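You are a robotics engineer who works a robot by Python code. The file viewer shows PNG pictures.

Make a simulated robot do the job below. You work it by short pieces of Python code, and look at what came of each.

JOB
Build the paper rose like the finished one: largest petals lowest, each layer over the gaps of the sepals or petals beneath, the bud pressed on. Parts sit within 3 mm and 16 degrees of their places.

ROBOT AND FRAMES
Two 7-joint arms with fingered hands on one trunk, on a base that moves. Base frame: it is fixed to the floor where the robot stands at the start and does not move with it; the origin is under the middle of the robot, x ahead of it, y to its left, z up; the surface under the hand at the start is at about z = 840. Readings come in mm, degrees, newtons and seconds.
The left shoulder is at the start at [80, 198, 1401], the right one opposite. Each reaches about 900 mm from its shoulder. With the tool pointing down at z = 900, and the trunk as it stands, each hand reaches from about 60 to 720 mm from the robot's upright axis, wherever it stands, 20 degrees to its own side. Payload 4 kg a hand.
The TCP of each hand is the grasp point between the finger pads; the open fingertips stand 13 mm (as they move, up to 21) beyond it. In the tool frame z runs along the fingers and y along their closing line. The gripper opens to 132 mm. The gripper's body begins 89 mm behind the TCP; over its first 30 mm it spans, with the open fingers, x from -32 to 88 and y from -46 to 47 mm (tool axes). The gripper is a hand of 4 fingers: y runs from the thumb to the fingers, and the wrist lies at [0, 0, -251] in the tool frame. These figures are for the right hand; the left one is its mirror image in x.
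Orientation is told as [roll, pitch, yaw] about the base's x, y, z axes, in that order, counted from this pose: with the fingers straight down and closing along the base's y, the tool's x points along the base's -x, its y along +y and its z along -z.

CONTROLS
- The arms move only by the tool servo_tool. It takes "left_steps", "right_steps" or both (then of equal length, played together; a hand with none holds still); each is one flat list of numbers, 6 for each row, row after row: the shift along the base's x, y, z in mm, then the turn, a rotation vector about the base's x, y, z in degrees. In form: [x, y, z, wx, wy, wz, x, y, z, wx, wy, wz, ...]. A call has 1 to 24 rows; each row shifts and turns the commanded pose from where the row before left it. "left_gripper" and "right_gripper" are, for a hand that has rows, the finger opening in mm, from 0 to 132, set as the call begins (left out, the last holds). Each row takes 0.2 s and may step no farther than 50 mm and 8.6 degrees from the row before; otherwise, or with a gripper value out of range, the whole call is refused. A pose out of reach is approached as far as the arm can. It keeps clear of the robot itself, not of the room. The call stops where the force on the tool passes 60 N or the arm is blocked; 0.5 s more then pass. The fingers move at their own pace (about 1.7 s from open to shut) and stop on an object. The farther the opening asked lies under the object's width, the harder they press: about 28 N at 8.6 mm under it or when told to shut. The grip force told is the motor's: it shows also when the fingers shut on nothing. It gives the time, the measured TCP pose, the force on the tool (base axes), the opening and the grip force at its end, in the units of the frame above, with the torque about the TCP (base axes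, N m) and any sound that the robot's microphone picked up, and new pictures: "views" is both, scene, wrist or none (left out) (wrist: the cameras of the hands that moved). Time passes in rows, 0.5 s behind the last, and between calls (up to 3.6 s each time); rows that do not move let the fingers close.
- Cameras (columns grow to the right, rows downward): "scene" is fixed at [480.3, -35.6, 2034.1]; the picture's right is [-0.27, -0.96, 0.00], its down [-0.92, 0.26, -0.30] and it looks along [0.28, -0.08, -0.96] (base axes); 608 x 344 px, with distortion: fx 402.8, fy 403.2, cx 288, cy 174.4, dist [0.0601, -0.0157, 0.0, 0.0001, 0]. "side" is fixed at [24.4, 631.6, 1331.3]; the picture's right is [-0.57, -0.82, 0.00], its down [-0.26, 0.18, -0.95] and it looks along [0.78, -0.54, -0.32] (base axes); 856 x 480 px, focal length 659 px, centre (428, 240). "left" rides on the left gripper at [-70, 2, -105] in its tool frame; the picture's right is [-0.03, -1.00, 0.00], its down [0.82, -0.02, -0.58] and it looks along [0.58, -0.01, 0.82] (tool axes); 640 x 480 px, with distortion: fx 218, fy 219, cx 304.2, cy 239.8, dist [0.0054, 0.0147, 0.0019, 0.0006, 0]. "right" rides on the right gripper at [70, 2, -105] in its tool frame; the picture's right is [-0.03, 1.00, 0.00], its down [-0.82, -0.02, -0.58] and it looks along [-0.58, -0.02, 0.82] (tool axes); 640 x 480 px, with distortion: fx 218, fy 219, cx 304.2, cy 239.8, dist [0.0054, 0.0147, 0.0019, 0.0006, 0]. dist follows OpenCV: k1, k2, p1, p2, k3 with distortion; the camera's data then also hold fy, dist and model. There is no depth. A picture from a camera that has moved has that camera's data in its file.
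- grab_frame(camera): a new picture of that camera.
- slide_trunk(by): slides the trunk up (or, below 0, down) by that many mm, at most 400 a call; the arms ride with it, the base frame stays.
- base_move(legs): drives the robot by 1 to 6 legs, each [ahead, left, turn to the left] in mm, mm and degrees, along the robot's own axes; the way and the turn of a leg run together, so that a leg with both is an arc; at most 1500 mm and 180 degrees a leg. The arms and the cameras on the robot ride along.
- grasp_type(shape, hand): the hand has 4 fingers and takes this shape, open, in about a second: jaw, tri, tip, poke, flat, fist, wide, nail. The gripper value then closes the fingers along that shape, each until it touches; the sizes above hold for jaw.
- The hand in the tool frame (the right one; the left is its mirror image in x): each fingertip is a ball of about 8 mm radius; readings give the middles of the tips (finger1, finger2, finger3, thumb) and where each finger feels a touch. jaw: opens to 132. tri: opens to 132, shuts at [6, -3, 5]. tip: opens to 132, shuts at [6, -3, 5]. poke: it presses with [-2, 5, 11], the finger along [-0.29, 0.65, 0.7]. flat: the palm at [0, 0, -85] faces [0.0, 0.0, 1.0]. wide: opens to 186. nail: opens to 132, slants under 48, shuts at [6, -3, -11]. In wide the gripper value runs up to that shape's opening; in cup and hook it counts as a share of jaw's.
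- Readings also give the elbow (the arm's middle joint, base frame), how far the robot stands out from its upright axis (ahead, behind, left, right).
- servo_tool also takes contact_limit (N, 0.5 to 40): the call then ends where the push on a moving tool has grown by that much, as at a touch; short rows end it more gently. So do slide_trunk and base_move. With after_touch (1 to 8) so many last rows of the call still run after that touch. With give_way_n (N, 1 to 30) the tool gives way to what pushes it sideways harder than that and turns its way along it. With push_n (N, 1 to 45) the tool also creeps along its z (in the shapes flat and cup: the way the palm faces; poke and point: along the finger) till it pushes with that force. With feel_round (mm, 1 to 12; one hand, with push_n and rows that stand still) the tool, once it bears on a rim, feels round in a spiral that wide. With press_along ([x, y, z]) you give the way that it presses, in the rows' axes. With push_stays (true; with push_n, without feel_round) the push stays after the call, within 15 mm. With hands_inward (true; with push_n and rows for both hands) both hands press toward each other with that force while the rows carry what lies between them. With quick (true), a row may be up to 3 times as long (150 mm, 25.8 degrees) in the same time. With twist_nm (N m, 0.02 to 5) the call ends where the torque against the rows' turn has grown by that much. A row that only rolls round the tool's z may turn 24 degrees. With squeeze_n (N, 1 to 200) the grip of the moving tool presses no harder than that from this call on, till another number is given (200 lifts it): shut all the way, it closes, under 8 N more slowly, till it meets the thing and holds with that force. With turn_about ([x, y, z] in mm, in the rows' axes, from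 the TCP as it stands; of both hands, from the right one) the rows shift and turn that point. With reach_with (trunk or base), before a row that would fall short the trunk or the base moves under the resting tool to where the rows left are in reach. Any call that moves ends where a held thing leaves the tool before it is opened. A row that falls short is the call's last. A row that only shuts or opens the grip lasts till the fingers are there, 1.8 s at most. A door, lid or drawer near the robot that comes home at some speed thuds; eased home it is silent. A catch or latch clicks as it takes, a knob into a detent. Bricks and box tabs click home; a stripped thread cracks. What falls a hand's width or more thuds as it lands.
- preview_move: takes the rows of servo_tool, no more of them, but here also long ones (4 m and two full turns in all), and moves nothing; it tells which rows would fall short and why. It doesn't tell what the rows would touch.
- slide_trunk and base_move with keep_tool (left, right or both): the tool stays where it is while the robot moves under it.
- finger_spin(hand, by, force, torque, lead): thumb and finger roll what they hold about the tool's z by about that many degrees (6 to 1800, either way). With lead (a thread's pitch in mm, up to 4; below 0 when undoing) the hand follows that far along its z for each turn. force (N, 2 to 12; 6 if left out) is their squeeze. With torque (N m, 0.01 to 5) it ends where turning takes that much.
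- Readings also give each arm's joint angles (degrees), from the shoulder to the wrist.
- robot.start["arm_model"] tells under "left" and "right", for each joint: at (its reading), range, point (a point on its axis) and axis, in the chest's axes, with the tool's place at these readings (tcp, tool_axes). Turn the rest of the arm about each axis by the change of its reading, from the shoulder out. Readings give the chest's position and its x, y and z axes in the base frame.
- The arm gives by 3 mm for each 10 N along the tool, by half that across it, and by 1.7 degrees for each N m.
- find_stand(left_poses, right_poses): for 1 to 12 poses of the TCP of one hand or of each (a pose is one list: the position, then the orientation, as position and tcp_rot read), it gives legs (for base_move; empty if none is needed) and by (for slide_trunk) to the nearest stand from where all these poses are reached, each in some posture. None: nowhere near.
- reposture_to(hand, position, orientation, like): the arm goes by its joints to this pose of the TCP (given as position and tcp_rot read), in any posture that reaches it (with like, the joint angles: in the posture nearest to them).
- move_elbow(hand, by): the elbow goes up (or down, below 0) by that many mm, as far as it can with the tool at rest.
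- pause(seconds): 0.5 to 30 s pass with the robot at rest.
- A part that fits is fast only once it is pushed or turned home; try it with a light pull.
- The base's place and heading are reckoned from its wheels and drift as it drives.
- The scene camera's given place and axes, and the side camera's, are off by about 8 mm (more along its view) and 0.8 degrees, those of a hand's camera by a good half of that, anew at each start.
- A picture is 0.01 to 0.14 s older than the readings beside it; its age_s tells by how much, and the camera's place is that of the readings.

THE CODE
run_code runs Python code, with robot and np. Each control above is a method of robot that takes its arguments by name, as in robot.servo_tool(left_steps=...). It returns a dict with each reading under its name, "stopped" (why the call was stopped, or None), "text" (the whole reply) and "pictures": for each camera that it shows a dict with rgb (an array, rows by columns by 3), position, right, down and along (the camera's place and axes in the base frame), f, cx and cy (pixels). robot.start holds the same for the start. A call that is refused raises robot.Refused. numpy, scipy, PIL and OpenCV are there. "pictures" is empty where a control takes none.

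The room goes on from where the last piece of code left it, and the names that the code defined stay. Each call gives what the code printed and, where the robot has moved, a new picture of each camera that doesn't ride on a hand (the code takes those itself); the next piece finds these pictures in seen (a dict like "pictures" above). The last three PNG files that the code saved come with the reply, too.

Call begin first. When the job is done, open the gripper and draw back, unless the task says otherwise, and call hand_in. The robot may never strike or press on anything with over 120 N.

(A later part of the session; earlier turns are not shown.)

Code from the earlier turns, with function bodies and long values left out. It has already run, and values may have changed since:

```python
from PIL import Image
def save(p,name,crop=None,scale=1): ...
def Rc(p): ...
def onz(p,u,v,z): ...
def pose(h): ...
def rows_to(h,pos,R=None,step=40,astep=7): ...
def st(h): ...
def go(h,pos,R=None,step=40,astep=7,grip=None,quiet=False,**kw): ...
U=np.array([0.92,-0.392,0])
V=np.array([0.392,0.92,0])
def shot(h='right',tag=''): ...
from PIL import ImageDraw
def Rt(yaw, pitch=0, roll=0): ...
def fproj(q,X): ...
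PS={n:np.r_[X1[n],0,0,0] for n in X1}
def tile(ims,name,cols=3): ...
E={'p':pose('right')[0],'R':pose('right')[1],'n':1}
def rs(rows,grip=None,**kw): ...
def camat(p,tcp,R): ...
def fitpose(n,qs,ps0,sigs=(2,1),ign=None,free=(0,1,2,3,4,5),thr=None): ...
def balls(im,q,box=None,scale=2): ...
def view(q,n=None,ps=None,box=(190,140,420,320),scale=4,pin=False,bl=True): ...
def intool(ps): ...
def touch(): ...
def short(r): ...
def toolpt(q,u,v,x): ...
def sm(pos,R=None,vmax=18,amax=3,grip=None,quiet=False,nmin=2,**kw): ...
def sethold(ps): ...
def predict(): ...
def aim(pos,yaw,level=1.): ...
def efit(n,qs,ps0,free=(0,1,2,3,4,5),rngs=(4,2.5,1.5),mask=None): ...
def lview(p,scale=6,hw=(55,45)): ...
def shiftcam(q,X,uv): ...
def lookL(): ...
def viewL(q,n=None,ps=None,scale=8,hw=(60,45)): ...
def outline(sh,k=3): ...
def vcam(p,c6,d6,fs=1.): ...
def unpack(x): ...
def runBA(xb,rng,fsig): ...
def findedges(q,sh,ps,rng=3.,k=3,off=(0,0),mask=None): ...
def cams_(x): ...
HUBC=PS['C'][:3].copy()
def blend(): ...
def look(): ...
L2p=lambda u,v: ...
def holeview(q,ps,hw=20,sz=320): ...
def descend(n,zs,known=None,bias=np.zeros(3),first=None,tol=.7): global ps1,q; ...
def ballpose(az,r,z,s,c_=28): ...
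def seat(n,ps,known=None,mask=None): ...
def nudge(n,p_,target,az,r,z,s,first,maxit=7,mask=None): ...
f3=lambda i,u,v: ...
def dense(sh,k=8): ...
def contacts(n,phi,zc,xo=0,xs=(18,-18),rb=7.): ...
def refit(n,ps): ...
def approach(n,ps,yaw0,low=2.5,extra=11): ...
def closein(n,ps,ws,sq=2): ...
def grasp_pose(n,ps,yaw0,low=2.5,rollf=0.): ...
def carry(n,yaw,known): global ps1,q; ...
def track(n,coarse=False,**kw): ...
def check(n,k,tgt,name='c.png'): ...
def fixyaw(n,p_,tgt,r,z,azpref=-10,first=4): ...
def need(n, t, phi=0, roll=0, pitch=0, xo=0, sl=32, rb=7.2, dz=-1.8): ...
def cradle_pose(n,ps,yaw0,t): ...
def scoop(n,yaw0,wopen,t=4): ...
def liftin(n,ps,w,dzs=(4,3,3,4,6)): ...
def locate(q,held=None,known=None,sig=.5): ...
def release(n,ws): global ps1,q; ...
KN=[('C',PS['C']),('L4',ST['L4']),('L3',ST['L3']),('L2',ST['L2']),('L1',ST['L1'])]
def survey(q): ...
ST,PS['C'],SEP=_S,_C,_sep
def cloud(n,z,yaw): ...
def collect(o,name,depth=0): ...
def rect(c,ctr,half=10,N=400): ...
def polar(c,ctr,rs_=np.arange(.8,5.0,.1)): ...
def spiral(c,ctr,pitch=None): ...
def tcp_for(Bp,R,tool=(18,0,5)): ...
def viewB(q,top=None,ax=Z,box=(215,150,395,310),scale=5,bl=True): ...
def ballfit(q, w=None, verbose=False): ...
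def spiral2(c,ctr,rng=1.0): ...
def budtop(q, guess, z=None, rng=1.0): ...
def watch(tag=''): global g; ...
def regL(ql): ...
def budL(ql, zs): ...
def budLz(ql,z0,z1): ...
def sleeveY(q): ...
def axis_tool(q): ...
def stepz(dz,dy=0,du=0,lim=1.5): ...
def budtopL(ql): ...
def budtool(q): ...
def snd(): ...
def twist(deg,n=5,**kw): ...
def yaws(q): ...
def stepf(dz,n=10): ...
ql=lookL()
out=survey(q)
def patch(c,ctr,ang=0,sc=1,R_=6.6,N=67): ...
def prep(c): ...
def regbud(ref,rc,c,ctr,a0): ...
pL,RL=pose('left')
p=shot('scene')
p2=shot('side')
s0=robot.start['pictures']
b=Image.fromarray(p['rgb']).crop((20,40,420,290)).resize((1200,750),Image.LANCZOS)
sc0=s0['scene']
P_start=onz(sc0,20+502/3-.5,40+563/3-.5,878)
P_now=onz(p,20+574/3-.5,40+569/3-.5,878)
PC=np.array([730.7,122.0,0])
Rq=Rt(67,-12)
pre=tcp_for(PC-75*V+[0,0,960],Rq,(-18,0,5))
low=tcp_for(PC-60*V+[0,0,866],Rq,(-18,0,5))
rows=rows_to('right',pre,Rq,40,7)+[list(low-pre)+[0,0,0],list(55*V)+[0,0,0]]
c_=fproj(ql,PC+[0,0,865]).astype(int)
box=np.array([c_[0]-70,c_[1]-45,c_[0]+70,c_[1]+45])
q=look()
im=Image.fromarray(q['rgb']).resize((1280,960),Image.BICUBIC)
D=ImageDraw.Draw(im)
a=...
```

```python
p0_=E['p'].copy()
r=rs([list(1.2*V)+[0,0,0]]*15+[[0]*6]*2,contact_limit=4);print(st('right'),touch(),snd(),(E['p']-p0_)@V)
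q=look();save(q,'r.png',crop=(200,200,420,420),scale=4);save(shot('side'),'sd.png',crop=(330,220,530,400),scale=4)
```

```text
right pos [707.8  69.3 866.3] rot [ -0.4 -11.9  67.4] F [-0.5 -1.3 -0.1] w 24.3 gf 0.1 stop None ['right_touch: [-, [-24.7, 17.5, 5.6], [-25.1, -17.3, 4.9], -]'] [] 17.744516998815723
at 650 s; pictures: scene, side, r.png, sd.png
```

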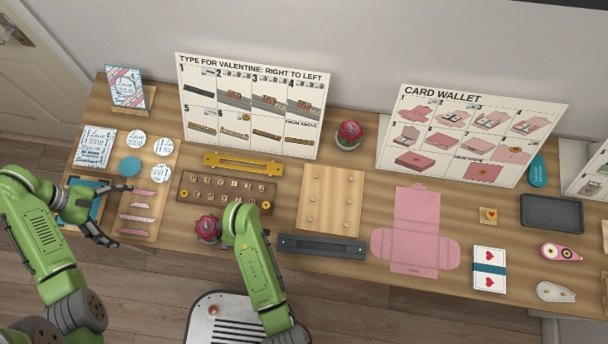

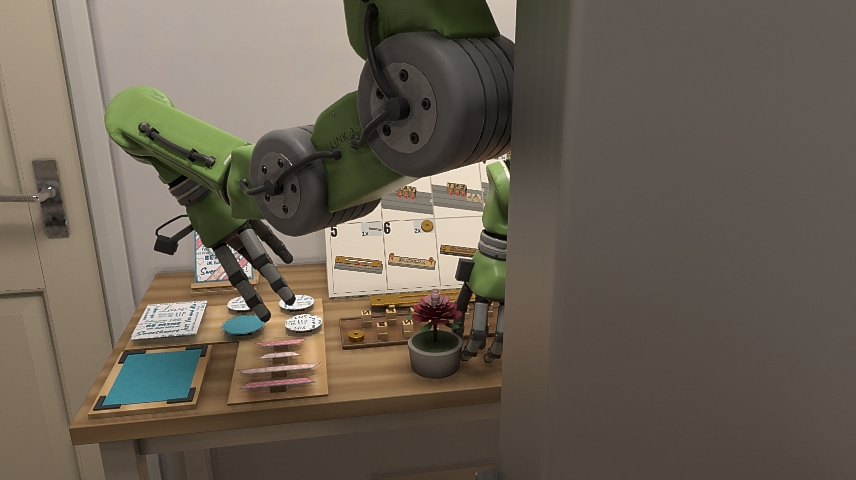

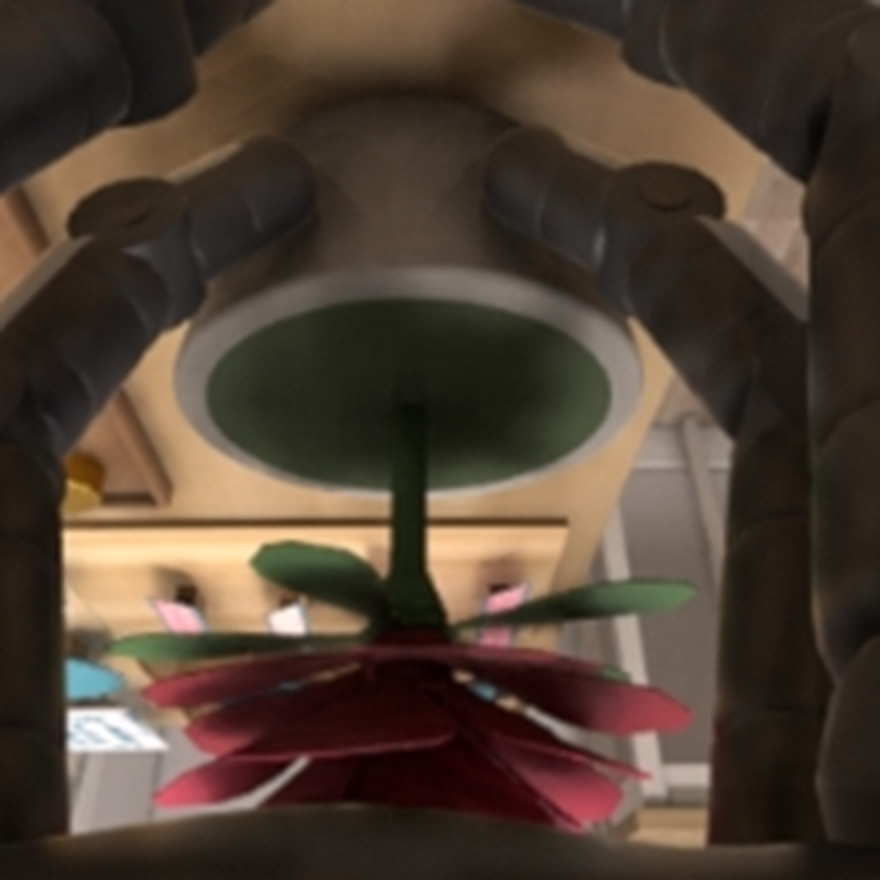

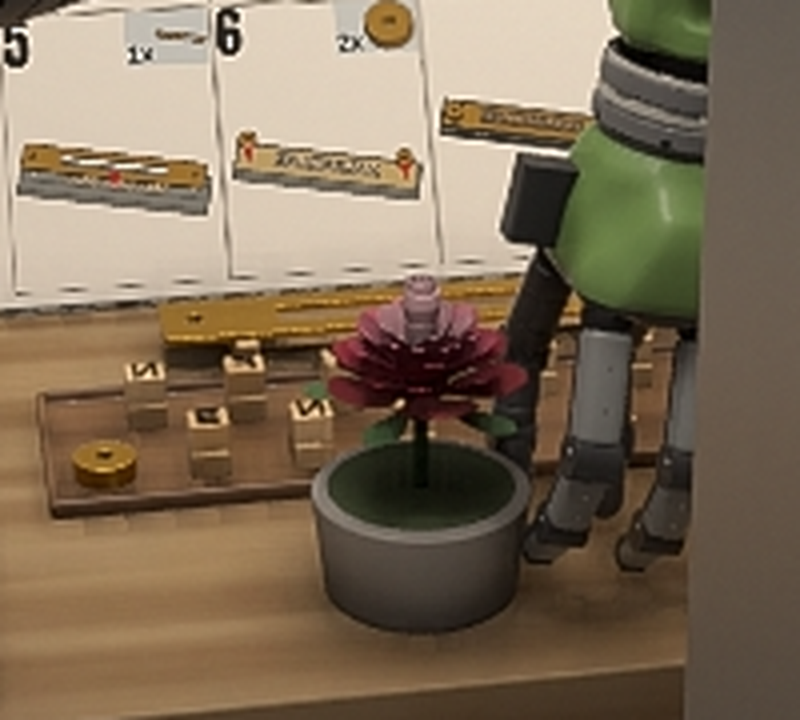

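```python
r=rs([list(1.5*V)+[0,0,0]]*22+[[0]*6]*2,contact_limit=4);print(st('right'),touch(),snd(),(E['p']-p0_)@V)
moved=(E['p']-p0_)@V-14.2
sm(E['p']-22*V,Rq,vmax=5);print(touch(),snd())
sm(E['p']+[0,0,135],Rq,vmax=16);print(snd())
sh_=moved*V+[.4,.1,0]
sm([HUBC[0]+48+sh_[0],HUBC[1]+sh_[1],1005],Rt(0),vmax=15,amax=5,grip=60);rs([[0]*6]*2)
q=look();QS2=q
s=spiral2(q,np.array([730.3,121.9,964.5])+sh_,4.0);print(s,moved)
dd=np.r_[s[0][:2]-[731.1,122.07],0]
ST_old={k:v.copy() for k,v in ST.items()};C_old=PS['C'].copy()
for k in ST: ST[k]=out[k].copy();ST[k][:3]+=dd
PS['C']=out['C'].copy();PS['C'][:3]+=dd
out2=survey(q)
for k,n in enumerate(['L1','L2','L3','L4','L5']): print(n,'turn vs sepals',round((out2[n][5]-out2['C'][5]-36*(k+1)+36)%72-36,1),'offset',out2[n][:3]-out2['C'][:3])
save(q,'r.png',crop=(230,30,370,200),scale=5)
```

```text
right pos [720.6 100.6 866.7] rot [ -0.4 -11.9  67.4] F [-0.3 -0.9 -1. ] w 23.8 gf 0.1 stop None ['right_touch: [-, [-25.7, 17.0, 6.1], [-25.1, -17.1, 6.6], -]'] [] 50.91833655477689
est [713.06  80.69 866.92] [  0.2 -11.9  66.7] | right pos [714.   81.7 867.3] rot [  0.2 -11.9  66.7] F [ 1.1  0.3 -0.7] w 24.6 gf 0.1 stop None
[] []
est [ 713.67   80.83 1001.37] [ -0.2 -12.   67.3] | right pos [ 714.4   81.  1000.7] rot [ -0.2 -12.   67.3] F [-0.3  0.6  0.2] w 24.6 gf 0.0 stop None
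[]
est [ 793.3   156.33 1005.  ] [ 0.1 -0.1 -0.2] | right pos [ 793.5  157.  1005. ] rot [ 0.1 -0.1 -0.2] F [-0.5 -0.2  0.2] w 59.6 gf 0.1 stop None
(array([745.37, 155.91, 964.5 ]), np.float64(0.6067547117908935), np.float64(158.17940016407186)) 36.7183365547769
L5 [744.93 155.46 935.85  -0.12   0.01  94.13] yaw err 9.5 0.15 214
L4 [744.94 155.29 935.43  -0.82   0.55  53.21] yaw err 4.6 0.15 77
L3 [745.2  155.38 930.16  -1.01   0.62  83.1 ] yaw err -1.5 0.14 73
L2 [745.04 155.32 924.66  -1.28  -0.67  48.86] yaw err 0.3 0.13 59
L1 [744.75 155.35 922.36  -0.25  -0.27  85.16] yaw err 0.6 0.07 64
C [745.47 155.9  917.13   0.    -0.16  48.73] yaw err 0.1 0.14 51
L1 turn vs sepals 0.4 offset [-0.72 -0.55  5.22]
L2 turn vs sepals 0.1 offset [-0.43 -0.58  7.53]
L3 turn vs sepals -1.6 offset [-0.27 -0.52 13.03]
L4 turn vs sepals 4.5 offset [-0.53 -0.62 18.3 ]
L5 turn vs sepals 9.4 offset [-0.54 -0.44 18.71]
at 665 s; pictures: scene, side, r.png
```

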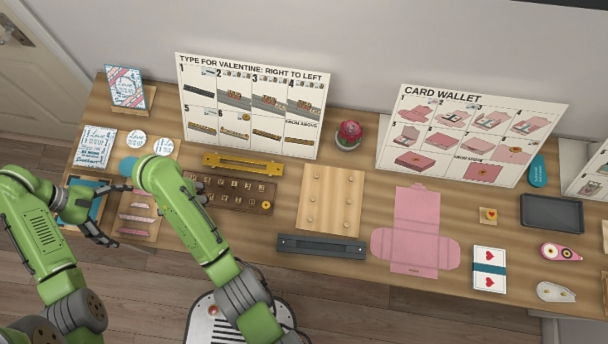

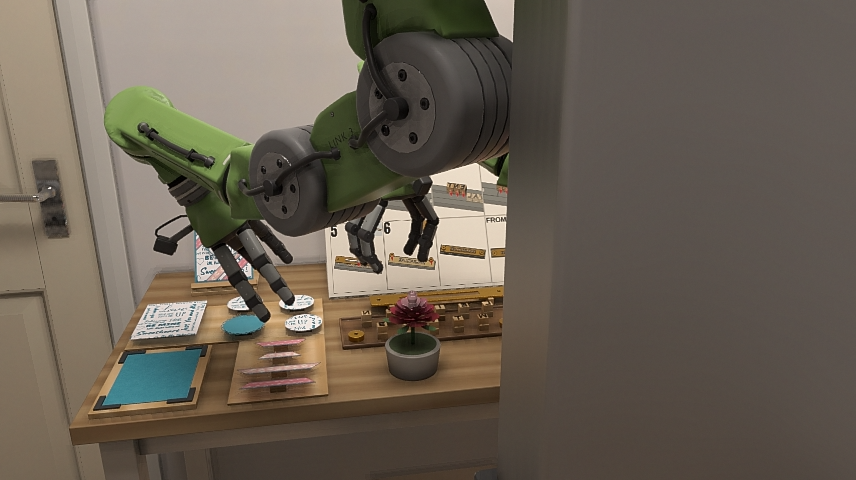

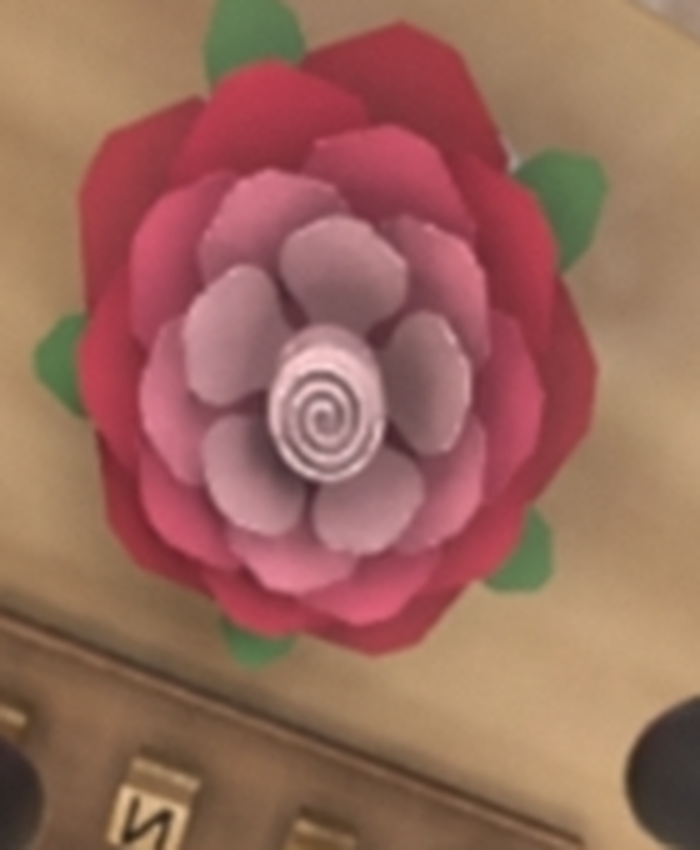

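```python
sm([640,-40,1025],Rt(-20),vmax=25,amax=5,grip=60);rs([[0]*6]*8,132)
go('left',[770,380,1040],Rt(67,32),step=20)
robot.pause(seconds=2)
p=shot('scene');p2=shot('side')
Pn=onz(p,*fproj(p,np.array([745.4,155.9,878])+(P_now-[730.7,122,878])),878);print('from start mm',np.linalg.norm(Pn-P_start))
tile([Image.fromarray(s0['scene']['rgb']).resize((1216,688),Image.LANCZOS),Image.fromarray(p['rgb']).resize((1216,688),Image.LANCZOS)],'a.png',1)
tile([Image.fromarray(s0['side']['rgb']).crop((535,195,615,285)).resize((640,720),Image.BICUBIC),Image.fromarray(p2['rgb']).crop((360,275,467,395)).resize((640,720),Image.BICUBIC)],'b.png',2)
print(st('right'));print(st('left'))
```

```text
est [ 640.05  -40.23 1024.96] [ -0.1  -0.1 -19.9] | right pos [ 640.1  -40.5 1024.9] rot [ -0.1  -0.1 -19.9] F [-0.3  0.  -0.1] w 59.6 gf 0.1 stop None
left hand out of reach, approached as far as the arm can: row 3 (row 3: joint 3, 6 at its end (1 is at the shoulder); short by 19.0 mm and 0.0 degrees)
left pos [ 793.1  355.9 1019.3] rot [-0.2 31.9 67.1] F [-0.4 -0.3 -0.4] w 131.9 gf 0.0 stop None
from start mm 32.37651881185754
right pos [ 640.4  -41.  1024.5] rot [ -0.1   0.  -20.3] F [ 0.9 -0.3  0.1] w 131.8 gf 0.1 stop None
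left pos [ 793.1  355.9 1019.3] rot [-0.2 31.9 67.1] F [-0.4 -0.3 -0.4] w 131.9 gf 0.0 stop None
at 674 s; pictures: scene, side, a.png, b.png
```

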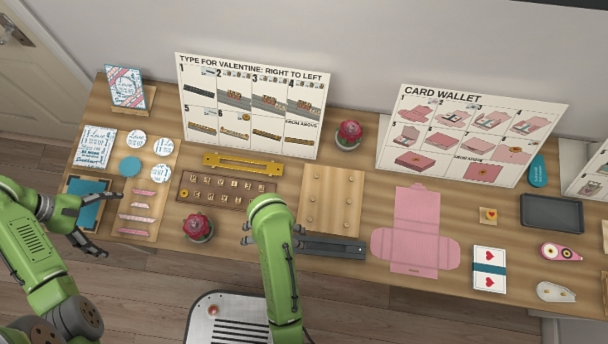

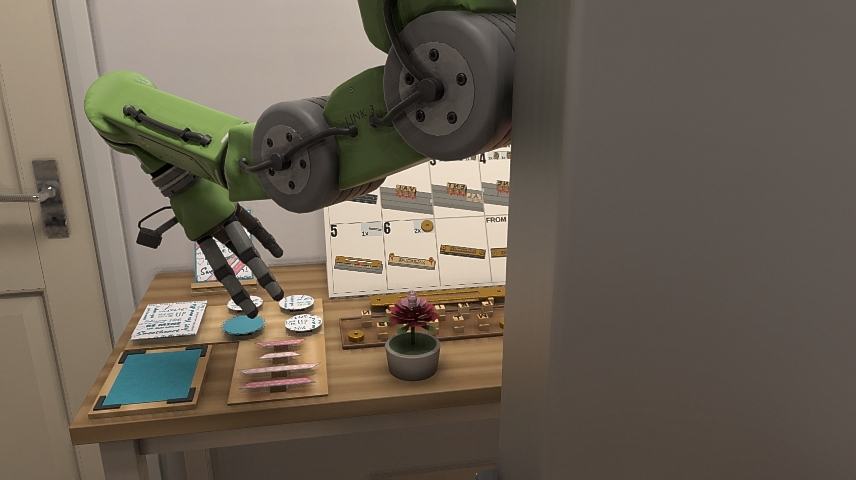

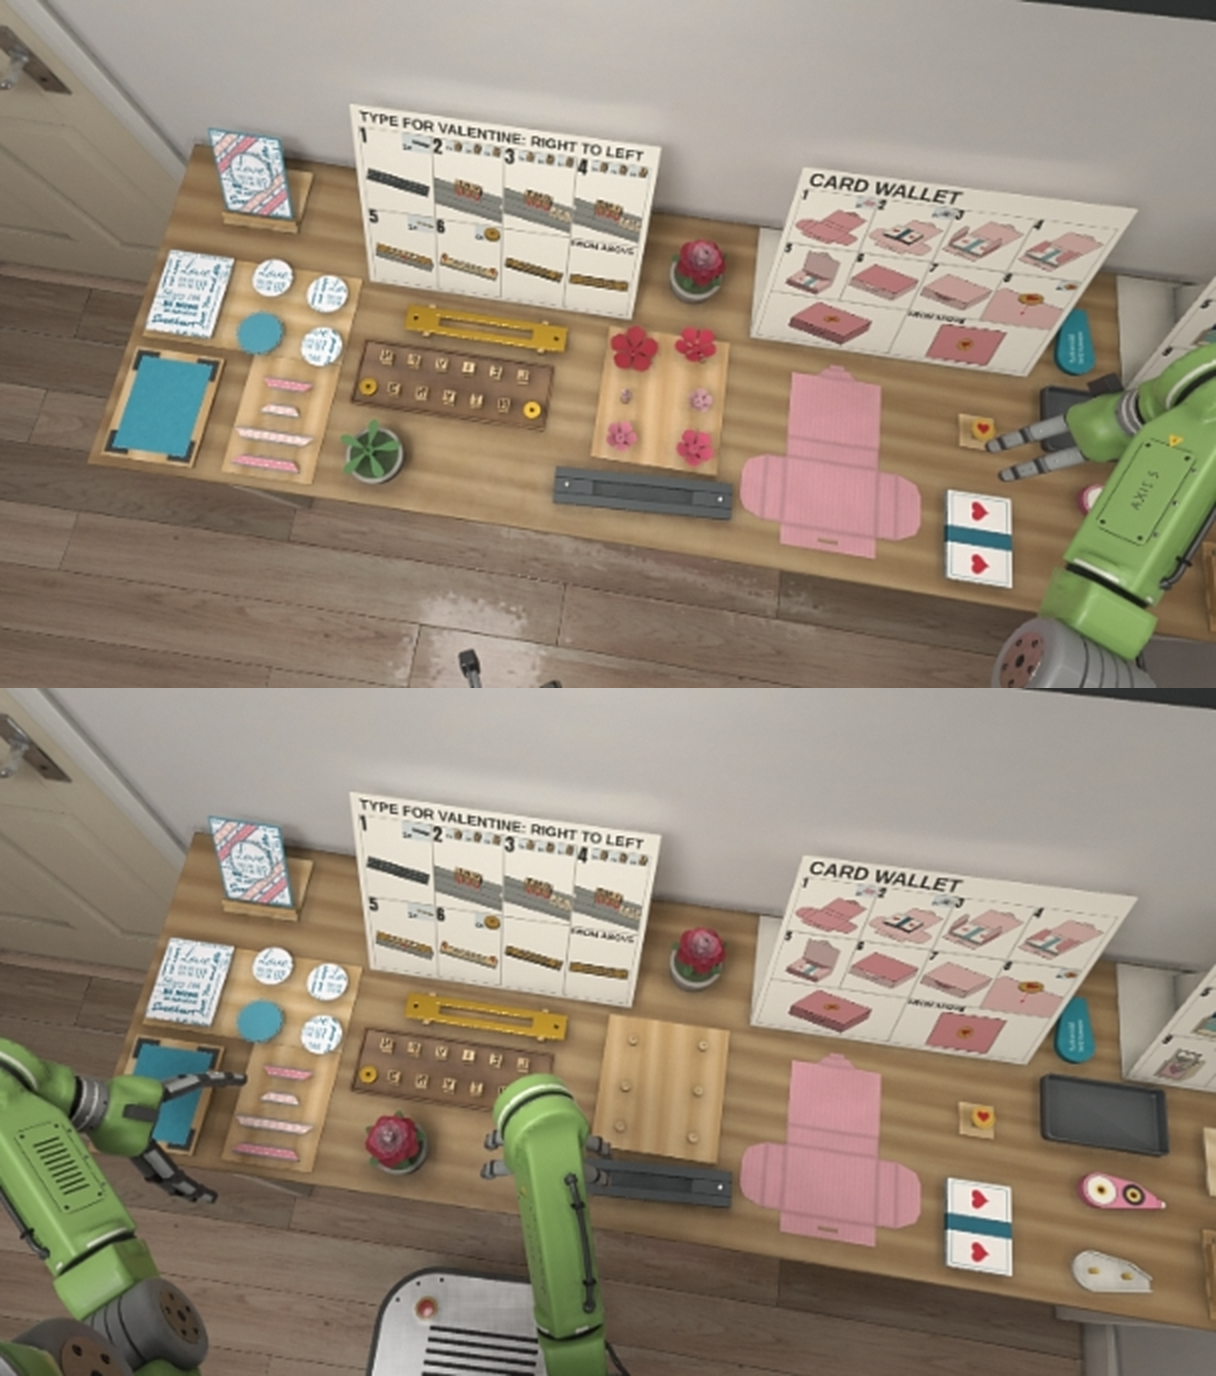

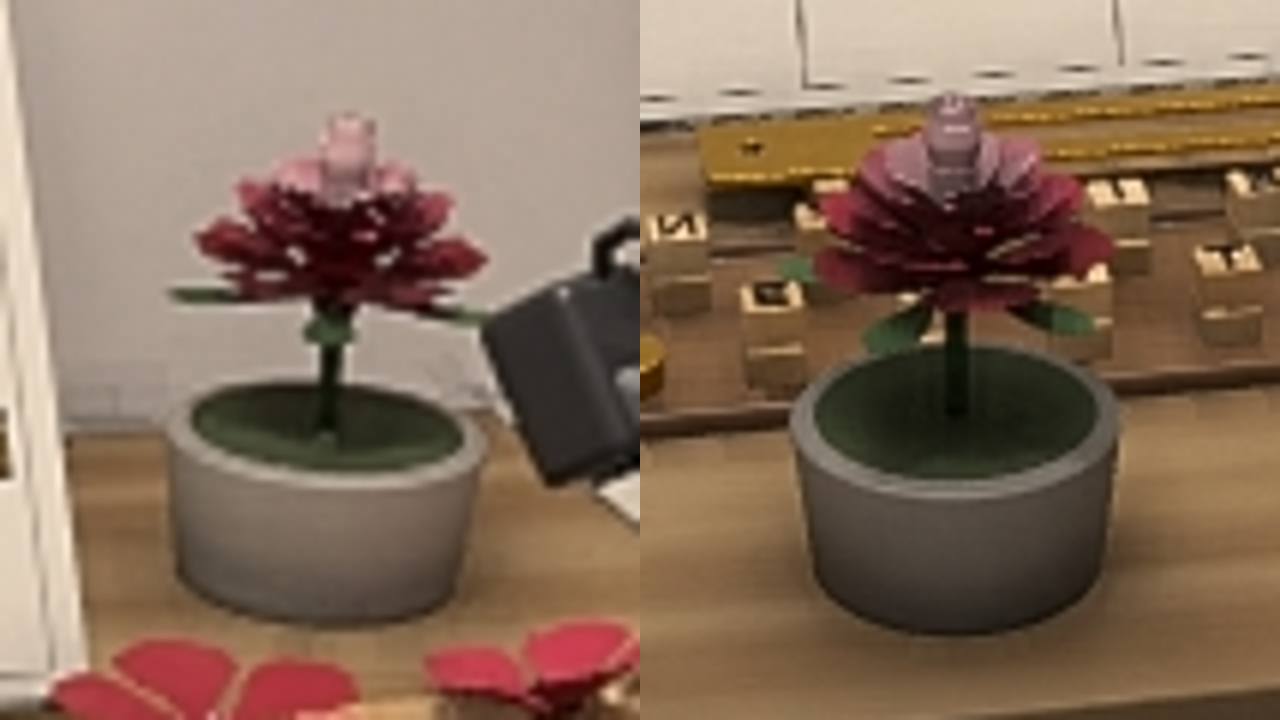

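Request:
hand_in()

```text
Handed in.
```

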